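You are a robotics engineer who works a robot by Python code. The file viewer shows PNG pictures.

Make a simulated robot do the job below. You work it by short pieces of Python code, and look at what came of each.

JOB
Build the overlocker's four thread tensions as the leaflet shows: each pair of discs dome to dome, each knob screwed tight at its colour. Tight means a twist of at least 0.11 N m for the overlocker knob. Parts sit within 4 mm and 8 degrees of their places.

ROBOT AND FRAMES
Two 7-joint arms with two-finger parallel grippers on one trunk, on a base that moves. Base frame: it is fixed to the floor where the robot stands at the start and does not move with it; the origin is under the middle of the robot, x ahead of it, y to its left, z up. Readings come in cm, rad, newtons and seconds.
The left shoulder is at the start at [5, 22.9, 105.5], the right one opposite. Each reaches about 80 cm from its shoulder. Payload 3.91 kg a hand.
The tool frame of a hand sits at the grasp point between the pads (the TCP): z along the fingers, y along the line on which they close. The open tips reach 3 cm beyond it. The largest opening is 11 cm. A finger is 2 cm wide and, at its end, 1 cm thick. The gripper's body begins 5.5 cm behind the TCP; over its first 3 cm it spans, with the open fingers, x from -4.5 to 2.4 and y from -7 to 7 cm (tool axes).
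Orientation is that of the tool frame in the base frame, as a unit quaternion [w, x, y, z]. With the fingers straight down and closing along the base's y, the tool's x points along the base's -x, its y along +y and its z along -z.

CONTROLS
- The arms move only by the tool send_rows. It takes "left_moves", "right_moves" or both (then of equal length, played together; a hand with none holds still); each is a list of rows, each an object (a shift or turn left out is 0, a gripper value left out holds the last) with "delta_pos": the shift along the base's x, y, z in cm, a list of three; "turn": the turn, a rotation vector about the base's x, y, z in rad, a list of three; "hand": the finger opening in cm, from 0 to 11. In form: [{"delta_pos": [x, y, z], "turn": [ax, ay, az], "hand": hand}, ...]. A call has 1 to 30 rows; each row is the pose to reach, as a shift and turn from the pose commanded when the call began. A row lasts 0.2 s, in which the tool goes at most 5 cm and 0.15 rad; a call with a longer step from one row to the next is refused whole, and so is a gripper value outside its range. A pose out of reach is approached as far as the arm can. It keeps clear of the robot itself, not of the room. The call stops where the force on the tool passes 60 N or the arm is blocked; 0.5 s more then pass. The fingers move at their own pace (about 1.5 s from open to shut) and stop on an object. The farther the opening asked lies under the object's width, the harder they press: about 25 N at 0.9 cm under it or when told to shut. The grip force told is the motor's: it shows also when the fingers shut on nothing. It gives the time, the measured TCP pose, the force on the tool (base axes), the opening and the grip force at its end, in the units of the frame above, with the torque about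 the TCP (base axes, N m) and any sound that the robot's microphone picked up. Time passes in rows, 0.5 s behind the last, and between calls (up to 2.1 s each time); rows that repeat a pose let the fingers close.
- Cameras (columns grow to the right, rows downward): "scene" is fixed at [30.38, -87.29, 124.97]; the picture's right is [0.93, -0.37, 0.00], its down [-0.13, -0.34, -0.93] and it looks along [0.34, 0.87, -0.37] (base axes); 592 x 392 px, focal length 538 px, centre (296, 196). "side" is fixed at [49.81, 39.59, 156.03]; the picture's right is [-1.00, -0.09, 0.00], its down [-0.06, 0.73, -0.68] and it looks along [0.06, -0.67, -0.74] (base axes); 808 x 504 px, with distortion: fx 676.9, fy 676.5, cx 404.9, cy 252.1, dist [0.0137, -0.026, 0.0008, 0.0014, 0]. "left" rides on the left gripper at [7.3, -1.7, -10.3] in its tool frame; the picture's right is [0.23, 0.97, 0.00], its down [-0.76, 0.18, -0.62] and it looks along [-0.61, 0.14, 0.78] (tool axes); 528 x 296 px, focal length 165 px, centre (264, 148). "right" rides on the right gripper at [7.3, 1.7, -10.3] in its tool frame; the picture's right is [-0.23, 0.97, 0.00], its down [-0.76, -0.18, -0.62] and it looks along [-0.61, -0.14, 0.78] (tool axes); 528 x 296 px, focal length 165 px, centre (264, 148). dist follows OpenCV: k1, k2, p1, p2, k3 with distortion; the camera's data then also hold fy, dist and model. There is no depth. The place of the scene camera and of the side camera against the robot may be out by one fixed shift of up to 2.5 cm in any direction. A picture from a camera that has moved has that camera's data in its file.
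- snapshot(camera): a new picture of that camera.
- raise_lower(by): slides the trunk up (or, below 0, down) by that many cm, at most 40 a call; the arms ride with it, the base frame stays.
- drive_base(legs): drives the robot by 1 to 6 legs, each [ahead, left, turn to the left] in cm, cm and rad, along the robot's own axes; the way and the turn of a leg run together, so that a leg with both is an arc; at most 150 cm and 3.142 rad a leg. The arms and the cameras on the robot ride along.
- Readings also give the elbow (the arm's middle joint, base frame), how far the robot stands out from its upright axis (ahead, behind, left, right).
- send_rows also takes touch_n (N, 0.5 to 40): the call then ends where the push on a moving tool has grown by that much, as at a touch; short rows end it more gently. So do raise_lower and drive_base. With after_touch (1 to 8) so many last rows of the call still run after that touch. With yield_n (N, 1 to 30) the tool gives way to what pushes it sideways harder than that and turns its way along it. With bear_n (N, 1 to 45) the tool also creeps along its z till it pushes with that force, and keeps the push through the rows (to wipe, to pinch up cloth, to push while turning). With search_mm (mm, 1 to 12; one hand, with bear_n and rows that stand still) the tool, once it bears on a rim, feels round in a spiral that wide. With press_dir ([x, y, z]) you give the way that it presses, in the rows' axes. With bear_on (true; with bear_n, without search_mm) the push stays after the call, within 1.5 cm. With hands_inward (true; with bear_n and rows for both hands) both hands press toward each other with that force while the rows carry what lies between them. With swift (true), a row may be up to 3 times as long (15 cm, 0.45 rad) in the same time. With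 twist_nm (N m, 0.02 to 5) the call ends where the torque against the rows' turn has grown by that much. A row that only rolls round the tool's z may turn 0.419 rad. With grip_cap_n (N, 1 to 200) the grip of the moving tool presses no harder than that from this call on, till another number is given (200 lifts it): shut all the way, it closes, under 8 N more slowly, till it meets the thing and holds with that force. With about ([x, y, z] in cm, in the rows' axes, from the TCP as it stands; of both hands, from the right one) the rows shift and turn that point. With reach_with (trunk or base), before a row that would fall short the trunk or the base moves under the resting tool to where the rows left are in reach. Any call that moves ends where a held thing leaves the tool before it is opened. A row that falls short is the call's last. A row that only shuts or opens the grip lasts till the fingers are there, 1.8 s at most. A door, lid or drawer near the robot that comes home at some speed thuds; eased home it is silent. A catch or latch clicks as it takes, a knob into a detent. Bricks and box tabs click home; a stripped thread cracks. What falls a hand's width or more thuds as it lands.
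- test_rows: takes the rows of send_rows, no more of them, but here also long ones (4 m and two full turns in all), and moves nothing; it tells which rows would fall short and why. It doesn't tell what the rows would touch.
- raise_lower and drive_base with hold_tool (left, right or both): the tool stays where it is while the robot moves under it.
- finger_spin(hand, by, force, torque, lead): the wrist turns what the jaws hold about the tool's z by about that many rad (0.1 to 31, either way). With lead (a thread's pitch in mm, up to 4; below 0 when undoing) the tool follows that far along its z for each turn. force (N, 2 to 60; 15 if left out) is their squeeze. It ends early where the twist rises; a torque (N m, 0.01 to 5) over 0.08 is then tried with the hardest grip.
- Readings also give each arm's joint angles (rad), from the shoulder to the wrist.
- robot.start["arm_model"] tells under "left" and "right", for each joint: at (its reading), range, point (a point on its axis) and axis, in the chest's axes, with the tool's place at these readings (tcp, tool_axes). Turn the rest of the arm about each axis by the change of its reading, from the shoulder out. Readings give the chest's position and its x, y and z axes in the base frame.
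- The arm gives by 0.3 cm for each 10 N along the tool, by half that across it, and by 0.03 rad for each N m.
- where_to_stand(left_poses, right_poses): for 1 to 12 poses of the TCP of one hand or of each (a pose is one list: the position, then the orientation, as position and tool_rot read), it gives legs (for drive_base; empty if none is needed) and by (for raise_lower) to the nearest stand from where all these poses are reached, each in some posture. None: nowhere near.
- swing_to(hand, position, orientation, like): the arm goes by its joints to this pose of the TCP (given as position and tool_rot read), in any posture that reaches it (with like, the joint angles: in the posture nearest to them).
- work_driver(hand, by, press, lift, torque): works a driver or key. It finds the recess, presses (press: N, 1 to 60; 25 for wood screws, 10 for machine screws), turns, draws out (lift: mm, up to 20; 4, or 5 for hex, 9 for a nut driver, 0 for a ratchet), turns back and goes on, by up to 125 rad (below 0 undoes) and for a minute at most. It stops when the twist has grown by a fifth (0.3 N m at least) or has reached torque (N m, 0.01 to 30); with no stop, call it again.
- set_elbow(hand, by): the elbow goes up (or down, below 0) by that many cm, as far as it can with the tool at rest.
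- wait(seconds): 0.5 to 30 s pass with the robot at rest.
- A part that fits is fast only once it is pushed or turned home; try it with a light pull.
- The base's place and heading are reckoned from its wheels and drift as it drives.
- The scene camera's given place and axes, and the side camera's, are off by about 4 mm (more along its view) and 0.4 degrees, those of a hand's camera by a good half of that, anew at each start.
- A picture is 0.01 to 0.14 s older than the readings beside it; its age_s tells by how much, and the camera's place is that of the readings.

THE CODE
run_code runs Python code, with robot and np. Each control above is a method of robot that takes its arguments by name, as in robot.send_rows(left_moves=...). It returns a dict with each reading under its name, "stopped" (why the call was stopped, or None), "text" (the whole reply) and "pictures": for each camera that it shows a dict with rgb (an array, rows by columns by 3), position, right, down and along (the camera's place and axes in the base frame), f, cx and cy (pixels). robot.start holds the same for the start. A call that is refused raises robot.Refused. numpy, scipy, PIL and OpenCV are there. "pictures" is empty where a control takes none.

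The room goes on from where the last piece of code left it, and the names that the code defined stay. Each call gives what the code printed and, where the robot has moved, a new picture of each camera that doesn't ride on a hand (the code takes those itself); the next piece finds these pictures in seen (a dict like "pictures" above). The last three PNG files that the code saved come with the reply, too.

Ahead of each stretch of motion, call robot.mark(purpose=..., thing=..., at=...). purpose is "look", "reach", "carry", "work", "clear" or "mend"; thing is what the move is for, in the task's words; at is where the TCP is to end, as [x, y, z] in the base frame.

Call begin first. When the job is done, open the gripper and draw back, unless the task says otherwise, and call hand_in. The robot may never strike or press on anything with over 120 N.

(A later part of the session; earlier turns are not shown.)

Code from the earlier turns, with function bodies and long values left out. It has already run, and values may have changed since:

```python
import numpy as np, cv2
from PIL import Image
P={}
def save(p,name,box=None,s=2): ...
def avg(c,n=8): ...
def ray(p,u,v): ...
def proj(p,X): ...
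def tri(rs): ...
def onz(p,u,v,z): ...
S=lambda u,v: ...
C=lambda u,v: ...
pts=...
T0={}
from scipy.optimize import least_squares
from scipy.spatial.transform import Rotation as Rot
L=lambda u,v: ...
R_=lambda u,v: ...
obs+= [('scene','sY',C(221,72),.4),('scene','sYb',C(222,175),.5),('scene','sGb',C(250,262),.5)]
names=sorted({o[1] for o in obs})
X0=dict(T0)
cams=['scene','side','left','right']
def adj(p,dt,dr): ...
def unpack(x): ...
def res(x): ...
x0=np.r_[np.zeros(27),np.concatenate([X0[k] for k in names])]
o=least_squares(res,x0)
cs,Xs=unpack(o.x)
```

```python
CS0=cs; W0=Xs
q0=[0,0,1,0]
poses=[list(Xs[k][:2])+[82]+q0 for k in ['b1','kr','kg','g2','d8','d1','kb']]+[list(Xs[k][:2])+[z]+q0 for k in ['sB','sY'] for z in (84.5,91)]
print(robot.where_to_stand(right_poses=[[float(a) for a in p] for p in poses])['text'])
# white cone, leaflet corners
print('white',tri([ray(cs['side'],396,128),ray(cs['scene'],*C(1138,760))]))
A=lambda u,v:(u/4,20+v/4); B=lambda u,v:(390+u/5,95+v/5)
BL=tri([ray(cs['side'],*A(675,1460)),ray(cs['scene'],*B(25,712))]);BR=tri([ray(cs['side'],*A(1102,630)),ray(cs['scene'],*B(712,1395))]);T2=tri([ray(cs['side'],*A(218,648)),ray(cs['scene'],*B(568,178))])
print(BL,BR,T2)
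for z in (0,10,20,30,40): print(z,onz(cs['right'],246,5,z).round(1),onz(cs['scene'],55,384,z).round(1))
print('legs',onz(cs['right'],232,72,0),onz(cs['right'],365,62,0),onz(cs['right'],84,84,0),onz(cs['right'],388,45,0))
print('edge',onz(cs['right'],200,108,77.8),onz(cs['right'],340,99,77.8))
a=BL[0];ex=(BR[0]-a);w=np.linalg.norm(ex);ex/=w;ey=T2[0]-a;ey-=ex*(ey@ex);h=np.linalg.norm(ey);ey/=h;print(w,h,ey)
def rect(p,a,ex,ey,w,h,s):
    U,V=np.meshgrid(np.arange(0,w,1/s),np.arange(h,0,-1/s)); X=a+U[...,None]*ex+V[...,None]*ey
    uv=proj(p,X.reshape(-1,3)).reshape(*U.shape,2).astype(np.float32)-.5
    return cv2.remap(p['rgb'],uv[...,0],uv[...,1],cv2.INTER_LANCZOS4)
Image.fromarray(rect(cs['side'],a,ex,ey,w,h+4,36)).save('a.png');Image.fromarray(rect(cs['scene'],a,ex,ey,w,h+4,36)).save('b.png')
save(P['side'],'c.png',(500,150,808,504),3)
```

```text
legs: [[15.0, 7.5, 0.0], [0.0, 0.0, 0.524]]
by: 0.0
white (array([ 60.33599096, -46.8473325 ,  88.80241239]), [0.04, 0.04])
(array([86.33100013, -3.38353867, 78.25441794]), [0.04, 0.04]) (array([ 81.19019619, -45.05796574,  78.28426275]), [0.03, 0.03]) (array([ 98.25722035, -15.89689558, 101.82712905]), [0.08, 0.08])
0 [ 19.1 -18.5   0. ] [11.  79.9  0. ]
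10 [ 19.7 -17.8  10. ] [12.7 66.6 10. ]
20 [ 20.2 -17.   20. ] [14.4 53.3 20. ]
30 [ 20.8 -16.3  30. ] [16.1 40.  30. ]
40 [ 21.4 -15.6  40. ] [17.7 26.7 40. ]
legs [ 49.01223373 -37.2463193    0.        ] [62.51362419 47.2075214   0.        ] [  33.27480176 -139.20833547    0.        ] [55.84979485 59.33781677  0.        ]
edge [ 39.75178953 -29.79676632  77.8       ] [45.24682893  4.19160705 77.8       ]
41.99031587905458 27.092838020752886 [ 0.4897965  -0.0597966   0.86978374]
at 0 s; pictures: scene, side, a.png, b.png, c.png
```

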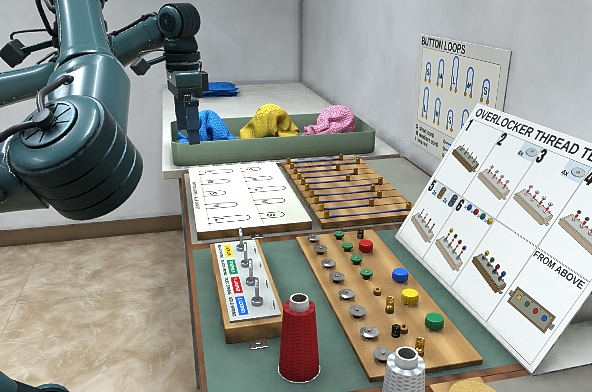

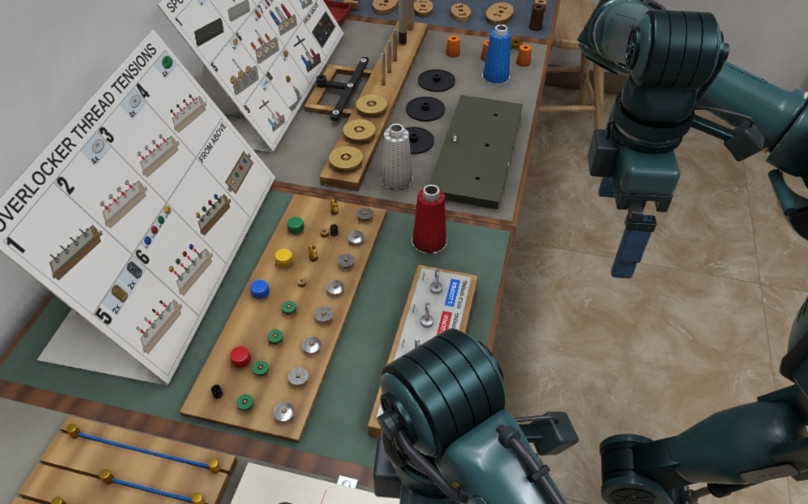

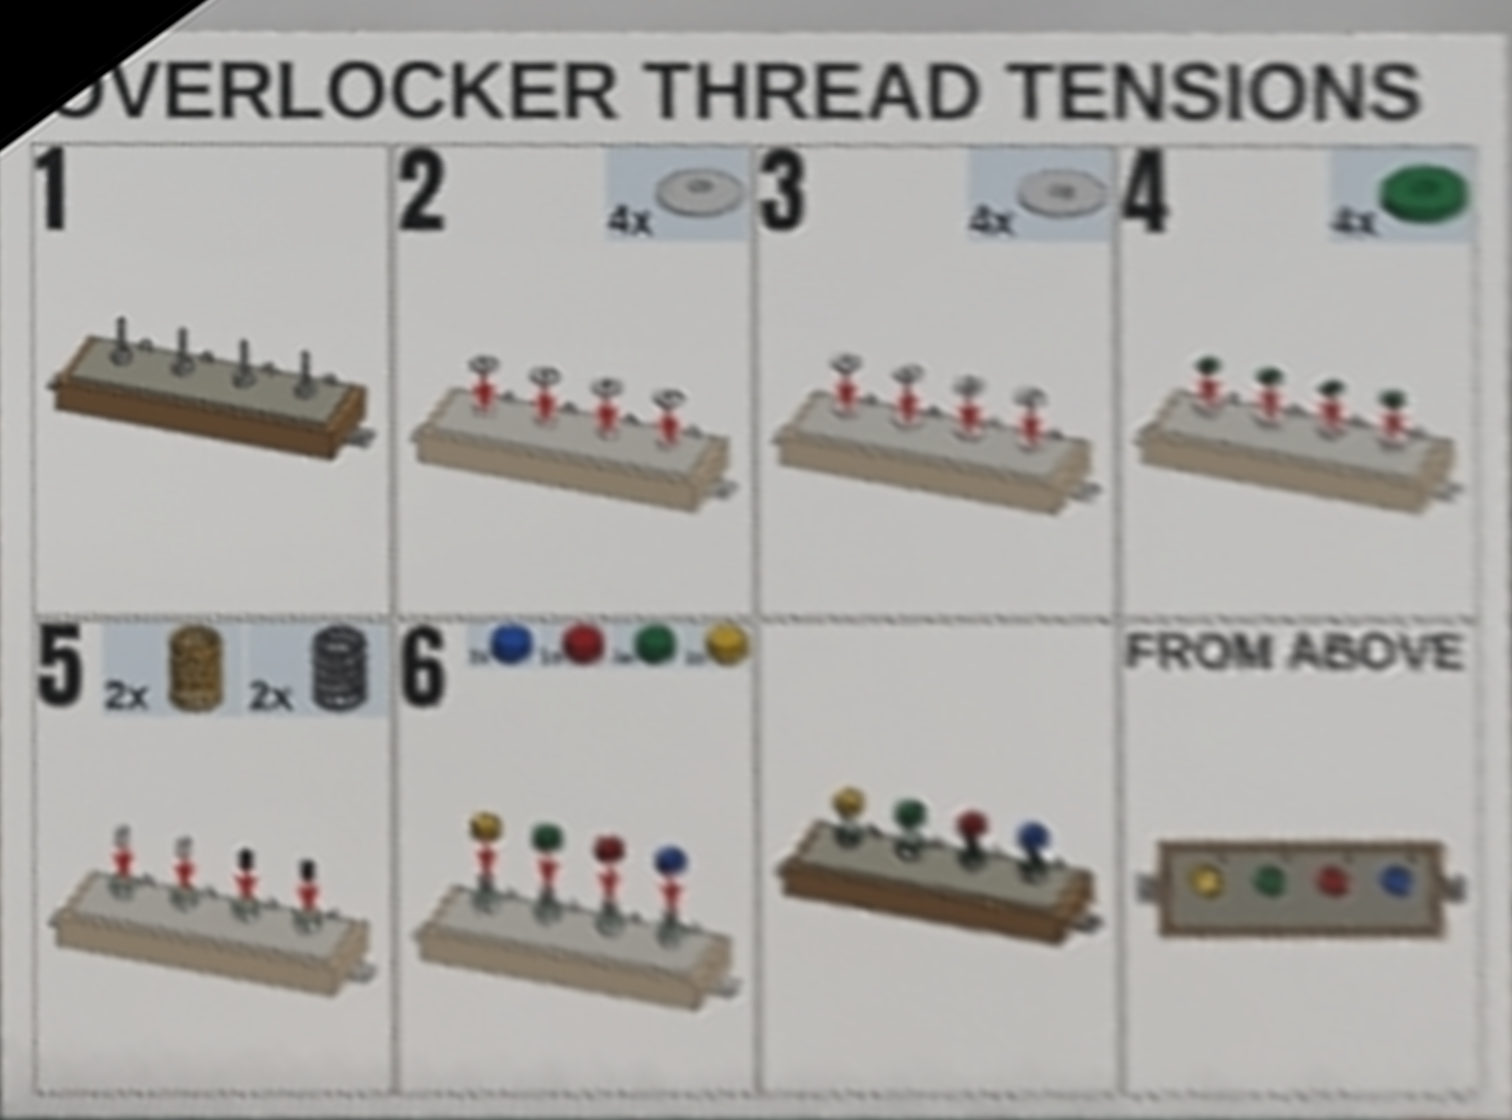

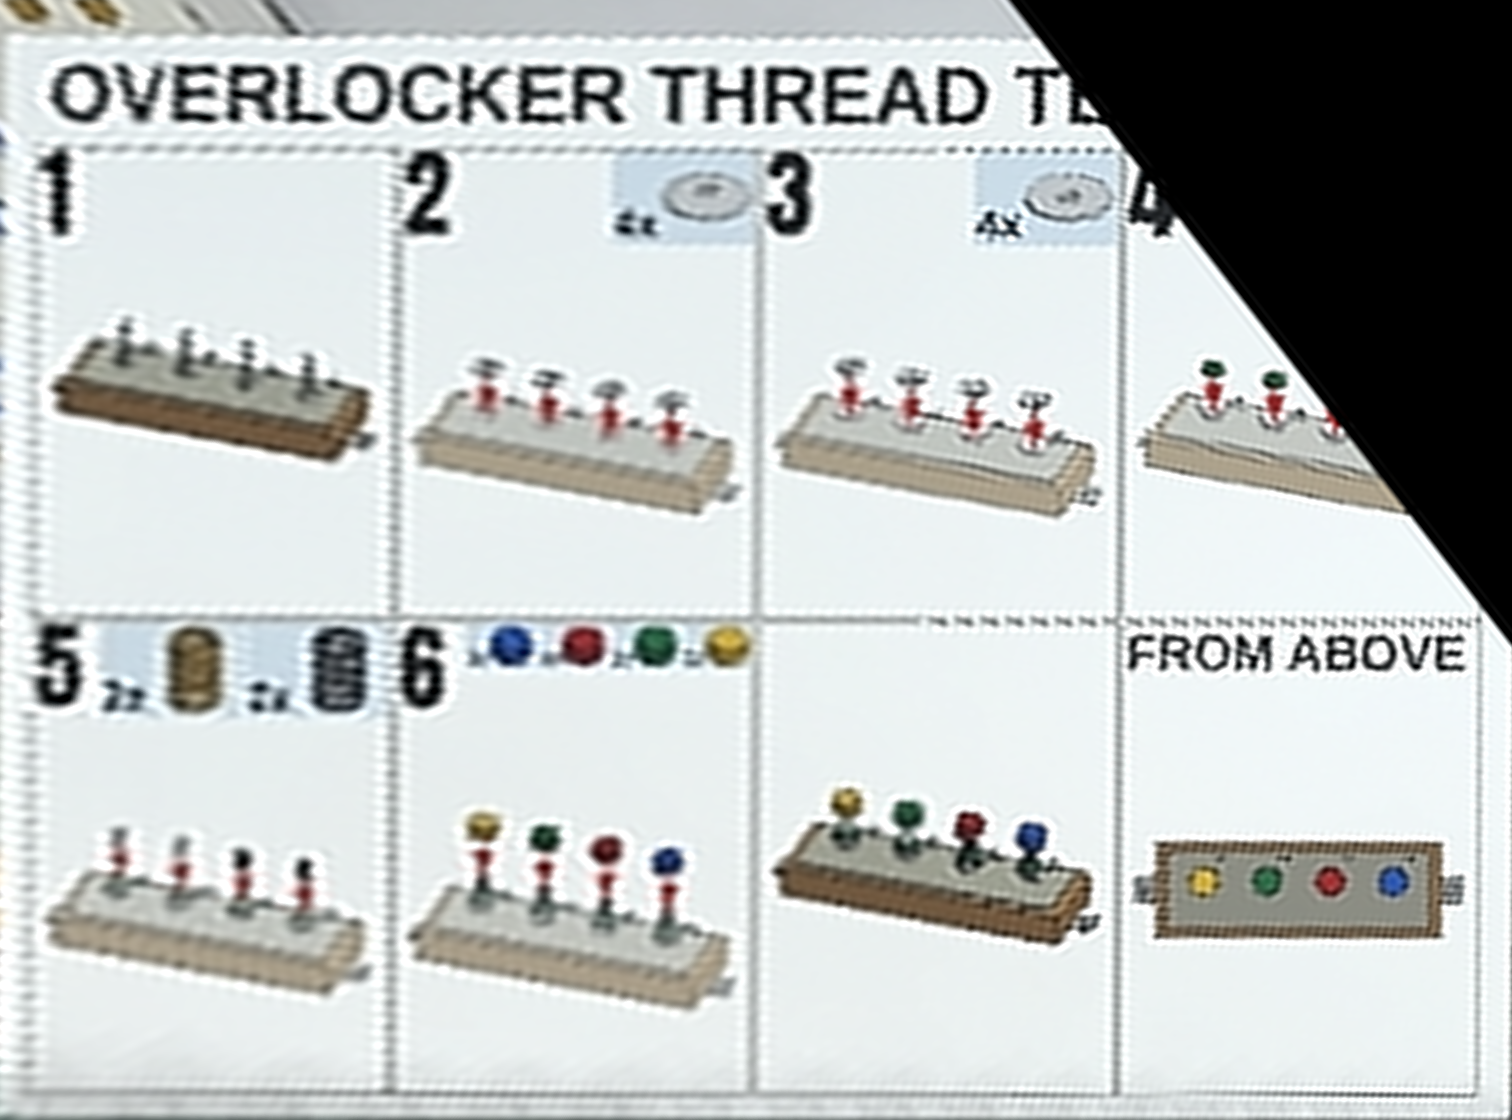

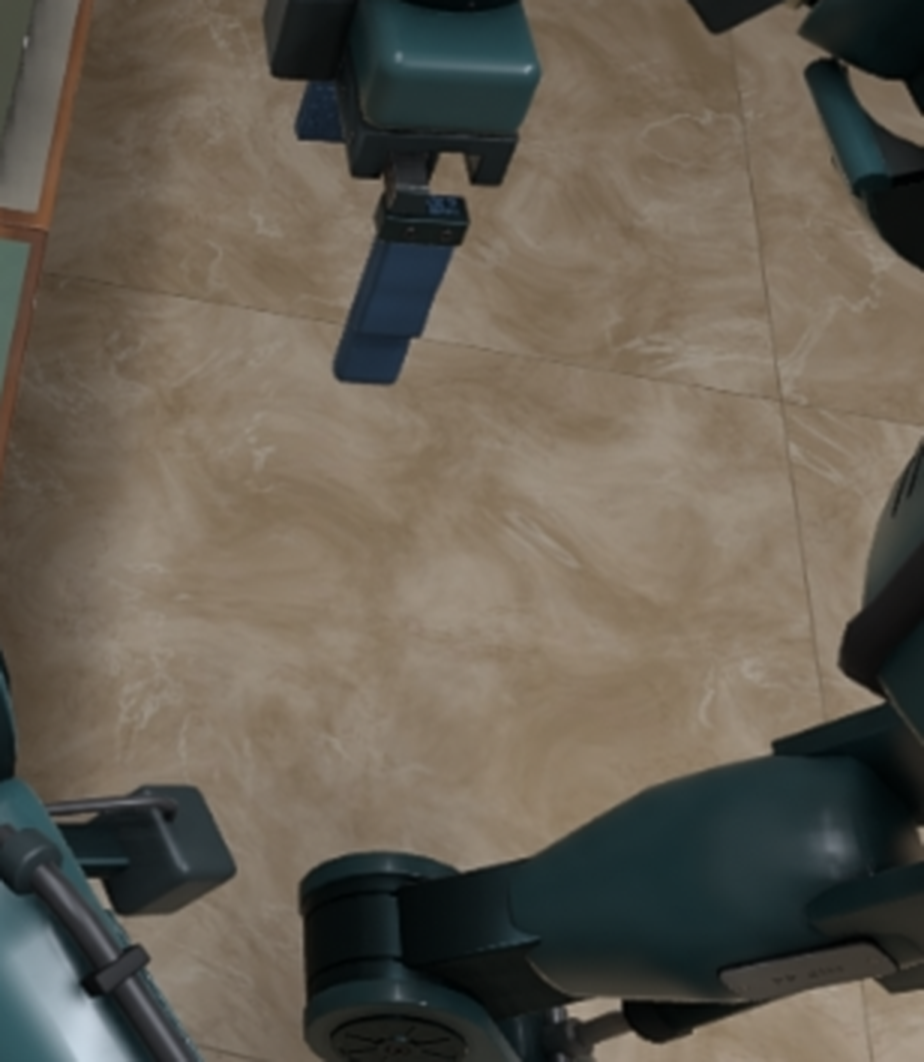

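```python
AM=robot.start['arm_model']['right']
def fk(q):
    T=np.eye(4); el=None
    for i in range(7):
        a=np.array(AM['axis'][i]);a/=np.linalg.norm(a);p=np.array(AM['point'][i])
        if i==3: el=T[:3,:3]@p+T[:3,3]
        M=np.eye(4);M[:3,:3]=Rot.from_rotvec(a*(q[i]-AM['at'][i])).as_matrix();M[:3,3]=p-M[:3,:3]@p;T=T@M
    return T[:3,:3]@AM['tcp']+T[:3,3],T[:3,:3]@np.array(AM['tool_axes']).T,el
lo,hi=np.array(AM['range']).T
def Rdown(yaw): return Rot.from_rotvec([0,0,yaw]).as_matrix()@np.diag([-1.,1,-1])
def ik(p,Rm,base,q0,cz=105.44):
    Rb=Rot.from_rotvec([0,0,base[2]]).as_matrix(); pl=Rb.T@(np.array(p)-[base[0],base[1],cz]);Rl=Rb.T@Rm
    def f(q):
        t,Rq,_=fk(q); return np.r_[t-pl,20*Rot.from_matrix(Rq@Rl.T).as_rotvec(),.05*(q-q0)]
    o=least_squares(f,np.clip(q0,lo+1e-3,hi-1e-3),bounds=(lo,hi)); return o.x,np.linalg.norm(o.fun[:6]),Rb@fk(o.x)[2]+[base[0],base[1],cz]
for base in [(15.5,6.8,.35),(15,7.5,.524),(17,3,.25)]:
    print(base)
    for k,z in [('b1',82),('kg',82),('g2',82),('d1',82),('sB',84.5),('sB',91),('sY',84.5),('sY',91)]:
        q,e,el=ik([*Xs[k][:2],z],Rdown(-.156),base,np.array(AM['at'])); print(' ',k,z,q.round(2),round(e,2),el.round(0))
o_,d_=ray(cs['side'],602,462);print('knee front',o_+d_*(-o_[1]/d_[1]));o_,d_=ray(cs['side'],633,462);print('knee',o_+d_*(-o_[1]/d_[1]))
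print('tray',onz(cs['scene'],178,166,79),onz(cs['scene'],372,152,79))
for u,v in[(205,110),(270,104)]:
    o_,d_=ray(cs['scene'],u,v);print('cloth top',o_+d_*((52-o_[1])/d_[1]))
```

```text
(15.5, 6.8, 0.35)
  b1 82 [ 1.42  0.73 -1.45  1.21 -1.68  1.55 -2.16] 0.0 [ 57. -23. 102.]
  kg 82 [ 1.34  1.38 -1.43  1.3  -1.59  1.48 -2.71] 0.0 [ 46. -39. 104.]
  g2 82 [ 1.36  1.59 -1.51  1.47 -1.55  1.43 -2.76] 0.0 [ 40. -42. 105.]
  d1 82 [ 1.36  0.86 -1.42  1.66 -1.71  1.57 -1.84] 0.0 [ 56. -26. 101.]
  sB 84.5 [ 1.46  1.82 -1.55  2.42 -1.62  1.49 -2.03] 0.0 [ 33. -44. 106.]
  sB 91 [ 1.61  1.8  -1.41  2.41 -1.43  1.71 -2.02] 0.0 [ 34. -44. 106.]
  sY 84.5 [ 1.33  1.08 -1.37  2.29 -1.67  1.63 -1.44] 0.0 [ 52. -32. 102.]
  sY 91 [ 1.45  1.07 -1.26  2.28 -1.48  1.76 -1.42] 0.0 [ 53. -32. 104.]
(15, 7.5, 0.524)
  b1 82 [ 1.36  1.05 -1.41  1.4  -1.67  1.54 -2.12] 0.0 [ 58. -24. 102.]
  kg 82 [ 1.39  1.66 -1.55  1.37 -1.52  1.41 -2.76] 0.0 [ 46. -37. 106.]
  g2 82 [ 1.46  1.86 -1.64  1.5  -1.53  1.4  -2.83] 0.0 [ 40. -40. 106.]
  d1 82 [ 1.32  1.16 -1.41  1.82 -1.68  1.53 -1.81] 0.0 [ 57. -27. 102.]
  sB 84.5 [ 1.55  2.17 -1.65  2.47 -1.64  1.51 -2.16] 0.0 [ 30. -41. 106.]
  sB 91 [ 1.74  2.15 -1.47  2.46 -1.44  1.79 -2.14] 0.0 [ 31. -41. 103.]
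  sY 84.5 [ 1.35  1.4  -1.42  2.42 -1.65  1.55 -1.44] 0.0 [ 52. -32. 104.]
  sY 91 [ 1.49  1.39 -1.29  2.41 -1.43  1.72 -1.43] 0.0 [ 52. -32. 105.]
(17, 3, 0.25)
  b1 82 [ 1.44  0.49 -1.48  1.1  -1.68  1.54 -2.13] 0.0 [ 58. -23. 102.]
  kg 82 [ 1.35  1.21 -1.41  1.37 -1.64  1.51 -2.58] 0.0 [ 47. -42. 103.]
  g2 82 [ 1.34  1.43 -1.45  1.56 -1.6   1.46 -2.61] 0.0 [ 41. -46. 104.]
  d1 82 [ 1.39  0.61 -1.46  1.55 -1.72  1.58 -1.8 ] 0.0 [ 57. -27. 101.]
  sB 84.5 [ 1.38  1.52 -1.46  2.44 -1.64  1.53 -1.82] 0.0 [ 38. -47. 105.]
  sB 91 [ 1.51  1.51 -1.31  2.42 -1.42  1.7  -1.81] 0.0 [ 39. -47. 106.]
  sY 84.5 [ 1.35  0.79 -1.39  2.19 -1.69  1.67 -1.36] 0.0 [ 55. -32. 101.]
  sY 91 [ 1.47  0.78 -1.3   2.18 -1.51  1.78 -1.34] 0.0 [ 55. -32. 104.]
knee front [29.48870516  0.         73.31144735]
knee [25.75682271  0.         74.01862184]
tray [54.28516134 56.41935607 79.        ] [110.24758543  48.41523062  79.        ]
cloth top [61.75030452 52.         94.78443955]
cloth top [79.71564948 52.         94.99401893]
at 0 s; pictures: none, as the robot has not moved
```

```python
save(P['scene'],'a.png',(0,330,150,392),8);save(P['right'],'b.png',(150,0,400,130),6);save(P['side'],'c.png',(570,350,808,504),6)
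for y in (10,5,0,-5,-10,-15):
    out=[]
    for c,u,v in [('side',602,455),('side',630,436),('scene',50,382),('scene',70,391),('right',246,5)]:
        o_,d_=ray(cs[c],u,v);out.append((o_+d_*((y-o_[1])/d_[1]))[[0,2]].round(1))
    print(y,out)
for nm,a,b in [('blue',(205,110),(1100/2.5,385/2.5)),]:
    print(nm,tri([ray(cs['scene'],*a),ray(cs['left'],1150/2.5,480/2.5)]))
print(tri([ray(cs['scene'],178,144),ray(cs['left'],1100/2.5,320/2.5)]))
```

```text
10 [array([35.1, 94.9]), array([33.5, 99. ]), array([19.1, 53.3]), array([22.2, 50.1]), array([ 42.4, 395.1])]
5 [array([32.5, 85.1]), array([30.6, 89.8]), array([19.7, 57. ]), array([22.7, 54. ]), array([ 38.3, 325.8])]
0 [array([29.9, 75.2]), array([27.7, 80.6]), array([20.4, 60.7]), array([23.2, 57.9]), array([ 34.2, 256.4])]
-5 [array([27.3, 65.4]), array([24.8, 71.5]), array([21.1, 64.5]), array([23.8, 61.8]), array([ 30.1, 187. ])]
-10 [array([24.6, 55.5]), array([22. , 62.3]), array([21.8, 68.2]), array([24.3, 65.7]), array([ 26. , 117.7])]
-15 [array([22. , 45.7]), array([19.1, 53.1]), array([22.4, 71.9]), array([24.8, 69.5]), array([21.9, 48.3])]
blue (array([61.9063619 , 59.58255239, 92.02917403]), [1.85, 1.85])
(array([52.20700976, 48.69640717, 87.16293422]), [1.33, 1.33])
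at 0 s; pictures: a.png, b.png, c.png
```

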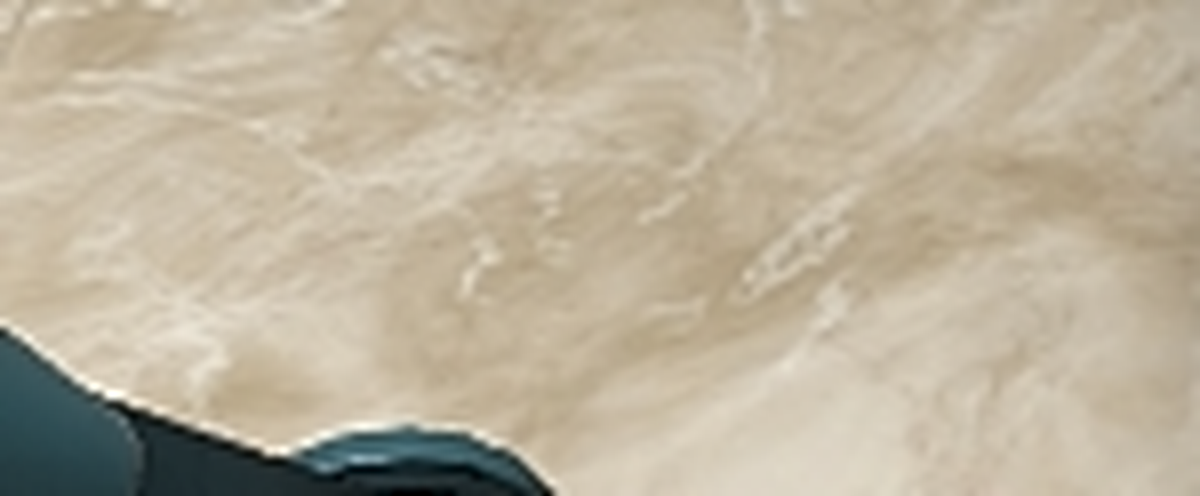

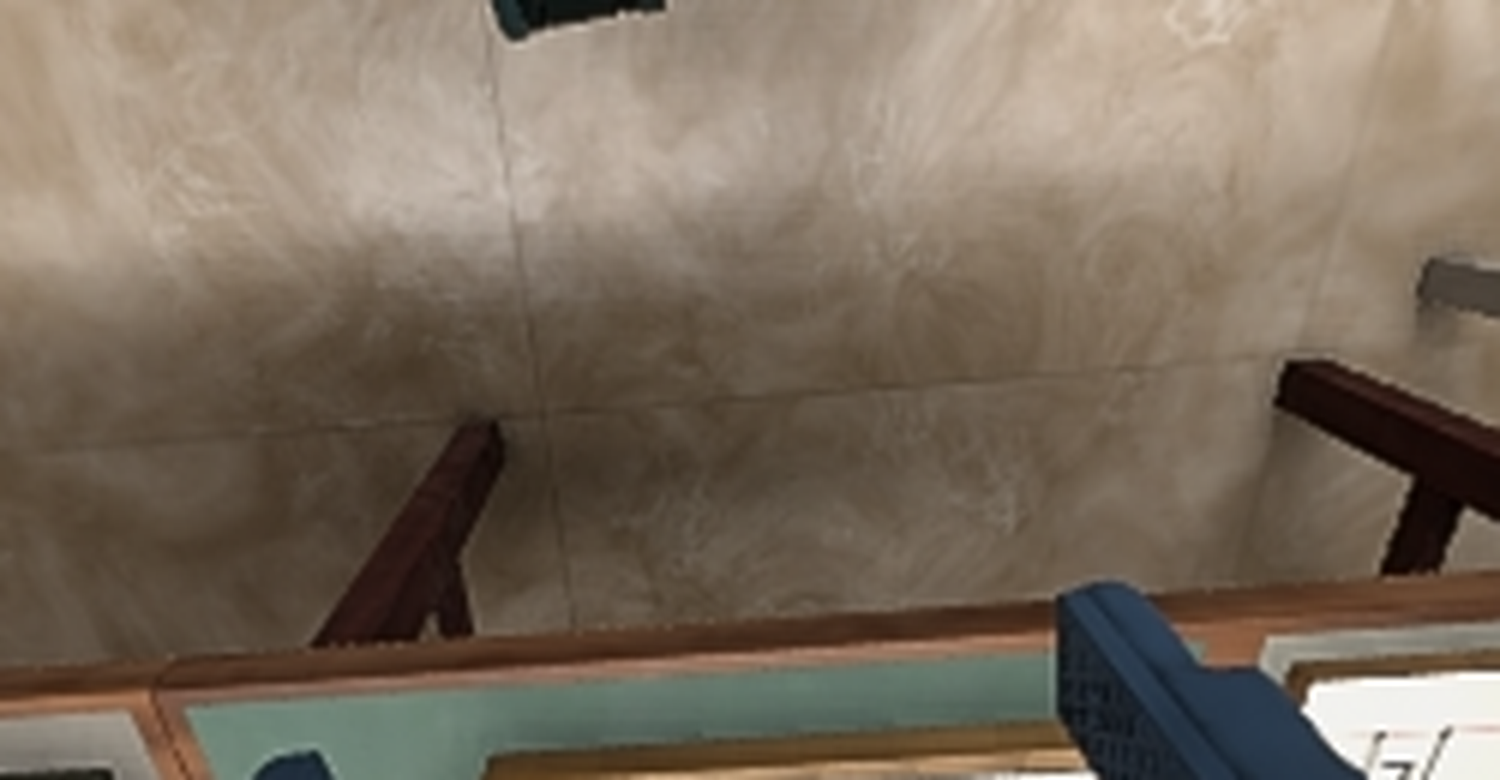

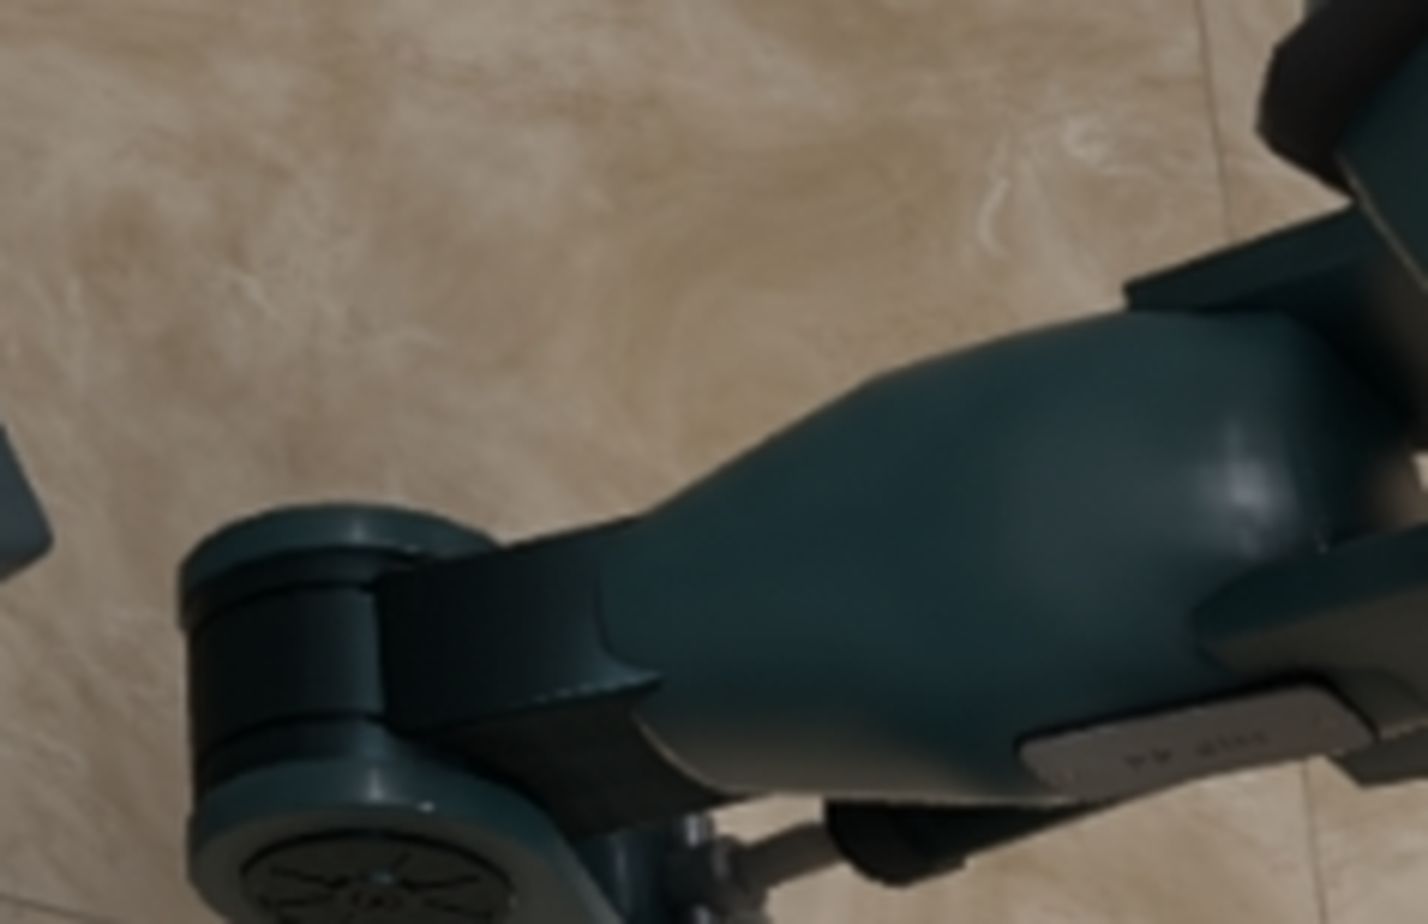

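```python
robot.mark(purpose='reach',thing='first tension disc',at=[51.2,0.5,106])
r=robot.drive_base(legs=[[16.6,1.7,0.25]]); print(r['text'])
ST=r
V={}
V['a']=avg('right'); save(V['a'],'a.png',s=2.5)
```

```text
t: 1.7
left_position: [60.78, 34.67, 100.19]
left_tool_rot: [0.0, -0.124, 0.992, 0.0]
left_contact_force: [0.4, 0.2, 0.8]
left_wrist_torque: [0.03, 0.04, -0.01]
left_gripper_width: 11.03
left_finger_force: 0.1
left_joint angles: [1.641, 0.609, -1.237, 1.468, 1.592, -1.95, 0.873]
left_elbow: [36.91, 49.5, 108.18]
right_position: [51.29, 0.55, 106.11]
right_tool_rot: [0.0, -0.122, 0.992, 0.0]
right_contact_force: [-0.2, -0.3, 0.1]
right_wrist_torque: [0.01, 0.0, -0.02]
right_gripper_width: 11.0
right_finger_force: 0.1
right_joint angles: [1.768, 0.585, -1.094, 2.007, -1.14, 2.011, -1.58]
right_elbow: [55.79, -25.85, 111.7]
trunk travel left (down, up): [-27.5, 22.8]
robot x, y, heading: [16.22, 3.95, 0.252]
stands out: [55.7, 29.5, 46.2, 45.3]
chest position: [16.17, 3.8, 105.49]
chest axes: [[0.9692, 0.2462, -0.0003], [-0.2462, 0.9692, -0.0001], [0.0002, 0.0002, 1.0]]
at 2 s; pictures: scene, side, a.png
```

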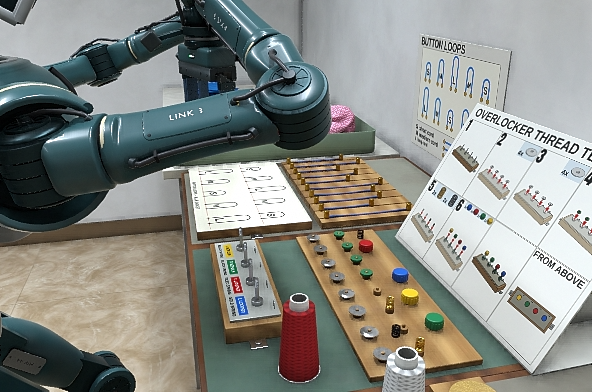

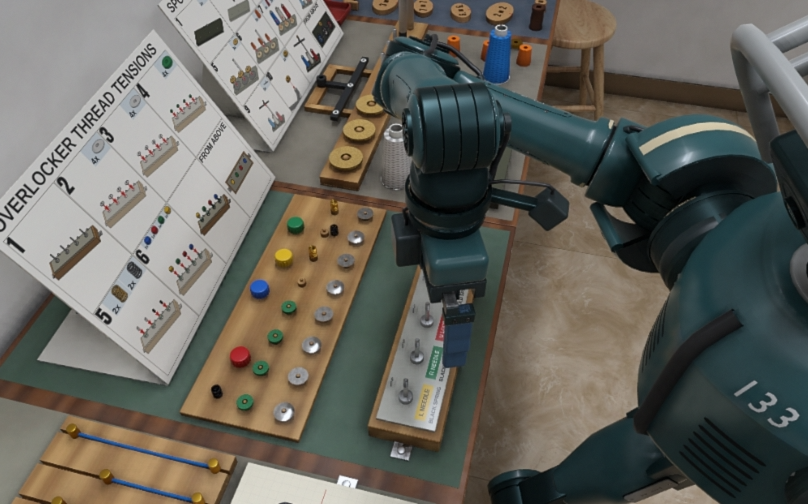

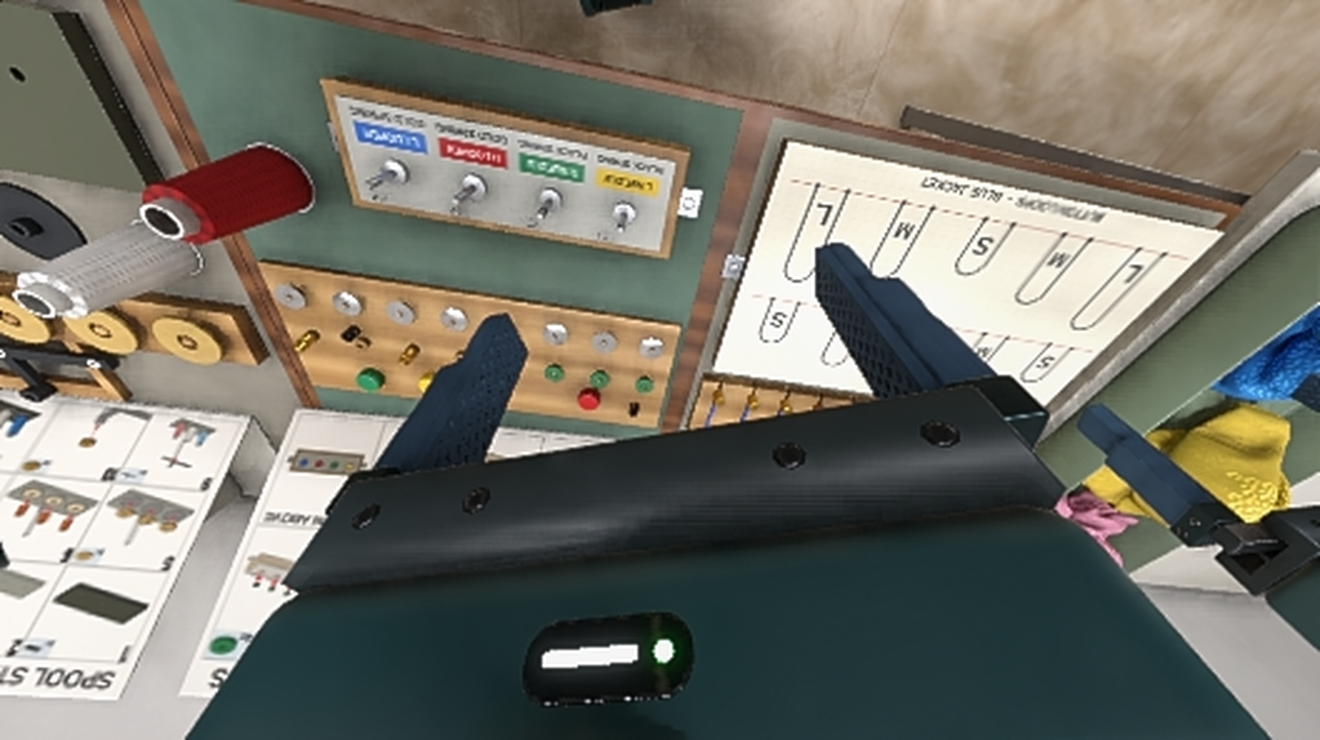

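```python
YAW=-0.156
def Rq(q): return Rot.from_quat([q[1],q[2],q[3],q[0]]).as_matrix()
def cur(): return np.array(ST['right_position'],float),Rq(ST['right_tool_rot'])
def brief(r):
    print('t',r['t'],'stop',r['stopped'],'p',r['right_position'],'rot',Rot.from_matrix(Rq(r['right_tool_rot'])@np.diag([-1.,1,-1])).as_rotvec().round(3),'F',r['right_contact_force'],'T',r['right_wrist_torque'],'w',r['right_gripper_width'],'g',r['right_finger_force'],'q',np.round(r['right_joint angles'],2))
    ex=[l for l in r['text'].split('\n') if not l.startswith(('t:','left_','right_','trunk travel','robot x','stands out','chest'))]
    if ex: print('  ',ex)
def smooth(P_,rad):
    P_=[np.array(p,float) for p in P_]; out=[P_[0]]
    for a,b,c in zip(P_,P_[1:],P_[2:]):
        la,lc=np.linalg.norm(a-b),np.linalg.norm(c-b)
        if la<1e-6 or lc<1e-6: continue
        s=b+(a-b)/la*min(rad,la*.5);e=b+(c-b)/lc*min(rad,lc*.5)
        for t in np.linspace(0,1,12): out.append((1-t)**2*s+2*t*(1-t)*b+t*t*e)
    out.append(P_[-1]); return np.array(out)
def mkrows(wps,yaw=None,hand=None,vmax=4.2,acc=1.3,rad=4,turn_from=0.,turn_to=1.,hand_from=0.):
    p0,R0=cur(); Q=smooth([p0]+list(wps),rad); s=np.r_[0,np.cumsum(np.linalg.norm(np.diff(Q,axis=0),axis=1))]; Lt=s[-1]
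    rv=Rot.from_matrix(Rdown(YAW if yaw is None else yaw)@R0.T).as_rotvec()
    for n in range(1,31):
        v=np.minimum(vmax,np.minimum(acc*(np.arange(n)+.7),acc*(n-np.arange(n)-.4)))
        if v.sum()<Lt: continue
        f=np.cumsum(v)/v.sum(); g=np.clip((f-turn_from)/(turn_to-turn_from),0,1)
        if np.max(np.diff(np.r_[0,g]))*np.linalg.norm(rv)<=0.14: break
    rows=[]
    for fi,gi in zip(f,g):
        p=np.array([np.interp(fi*Lt,s,Q[:,j]) for j in range(3)])
        row={'delta_pos':[float(a) for a in p-p0],'turn':[float(a) for a in rv*gi]}
        if hand is not None and fi>=hand_from: row['hand']=float(hand)
        rows.append(row)
    return rows
def send(rows,**kw):
    global ST
    ST=robot.send_rows(right_moves=rows,**kw); brief(ST); return ST
def go(wps,yaw=None,hand=None,opts={},**kw): return send(mkrows(wps,yaw,hand,**kw),**opts)
def mark(p,t,at): robot.mark(purpose=p,thing=t,at=[float(a) for a in at])
def look(name,n=6):
    V[name]=avg('right',n); V[name]['tcp'],V[name]['R']=cur(); return V[name]
V['a']['tcp'],V['a']['R']=cur()
SA=avg('side',4); SCA=avg('scene',4)
tgt=[70.0,0.0,87.0]
mark('reach','lower tension disc',[70,0,82])
go([[66,0,95],tgt],hand=4.2,rad=8)
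look('d1h'); save(V['d1h'],'a.png',s=2.5); save(V['d1h'],'b.png',(190,50,340,170),10)
```

```text
t 4.6 stop None p [69.8, -0.04, 87.03] rot [ 0.     0.    -0.154] F [0.0, -0.2, -0.9] T [0.0, 0.01, -0.02] w 4.18 g 0.0 q [ 1.61  0.63 -1.61  1.55 -1.54  1.56 -1.82]
   ["right joints allow a turn about the tool's z of: [4.712, -1.047]"]
at 5 s; pictures: scene, side, a.png, b.png
```

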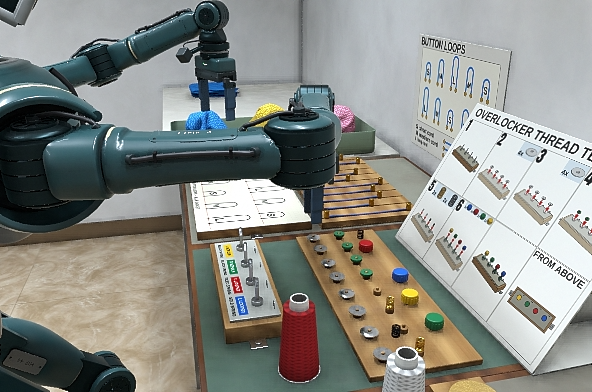

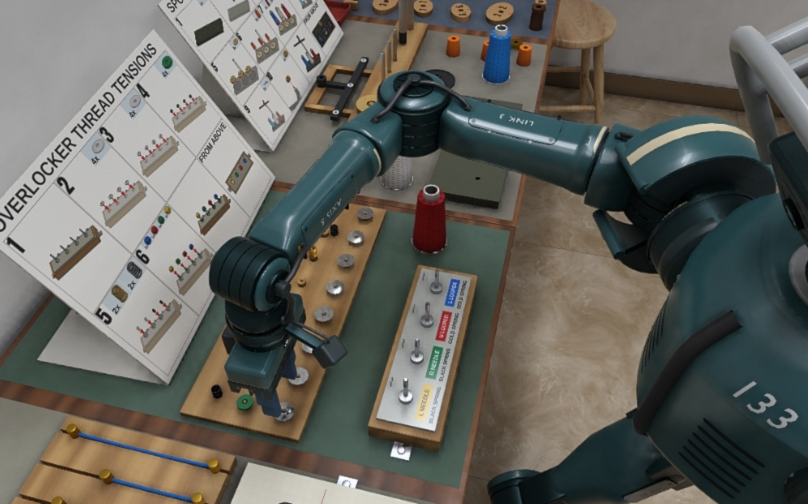

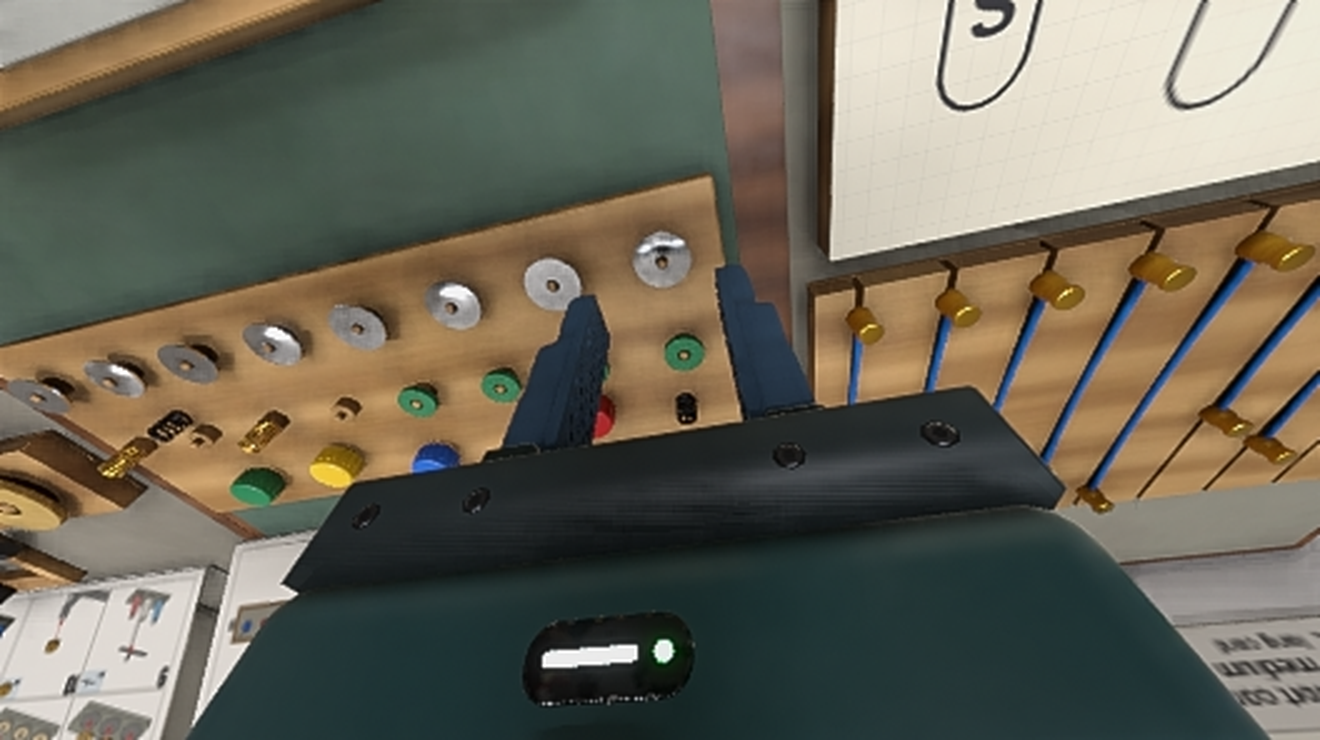

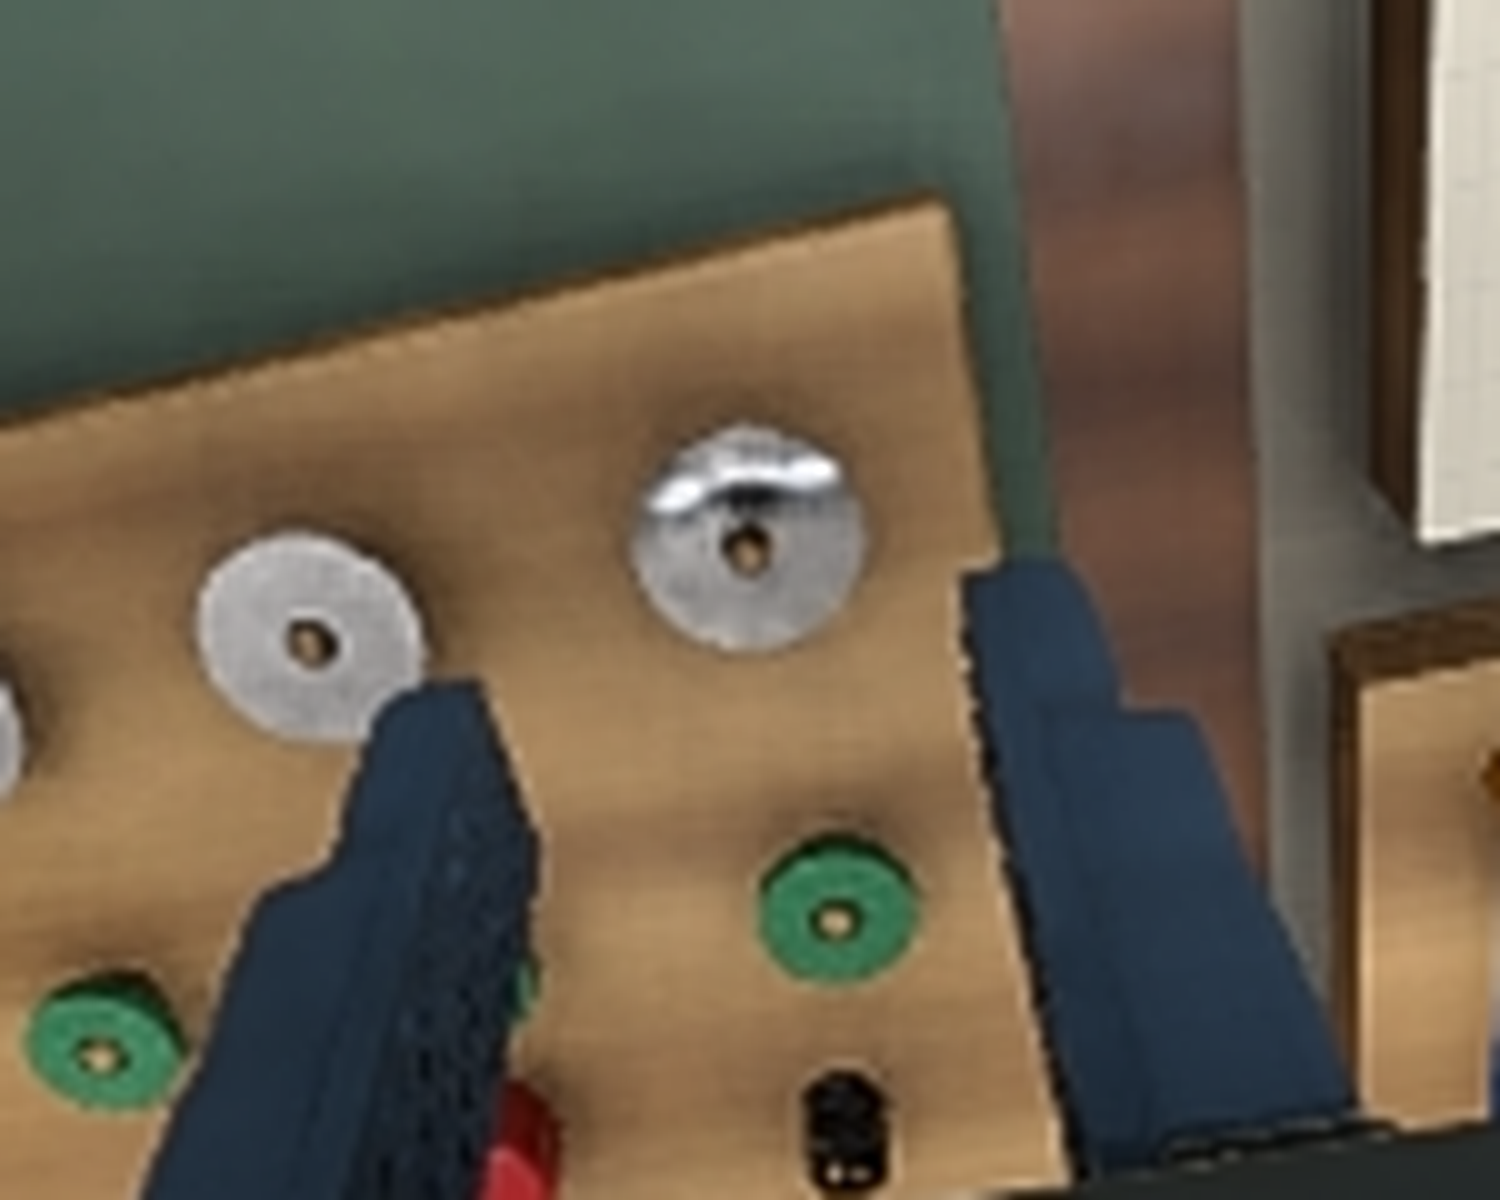

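```python
save(V['d1h'],'a.png',(0,105,200,215),8); save(V['a'],'b.png',(100,50,290,175),8); save(SA,'c.png',(360,255,490,465),7)
```

```text
at 5 s; pictures: a.png, b.png, c.png
```

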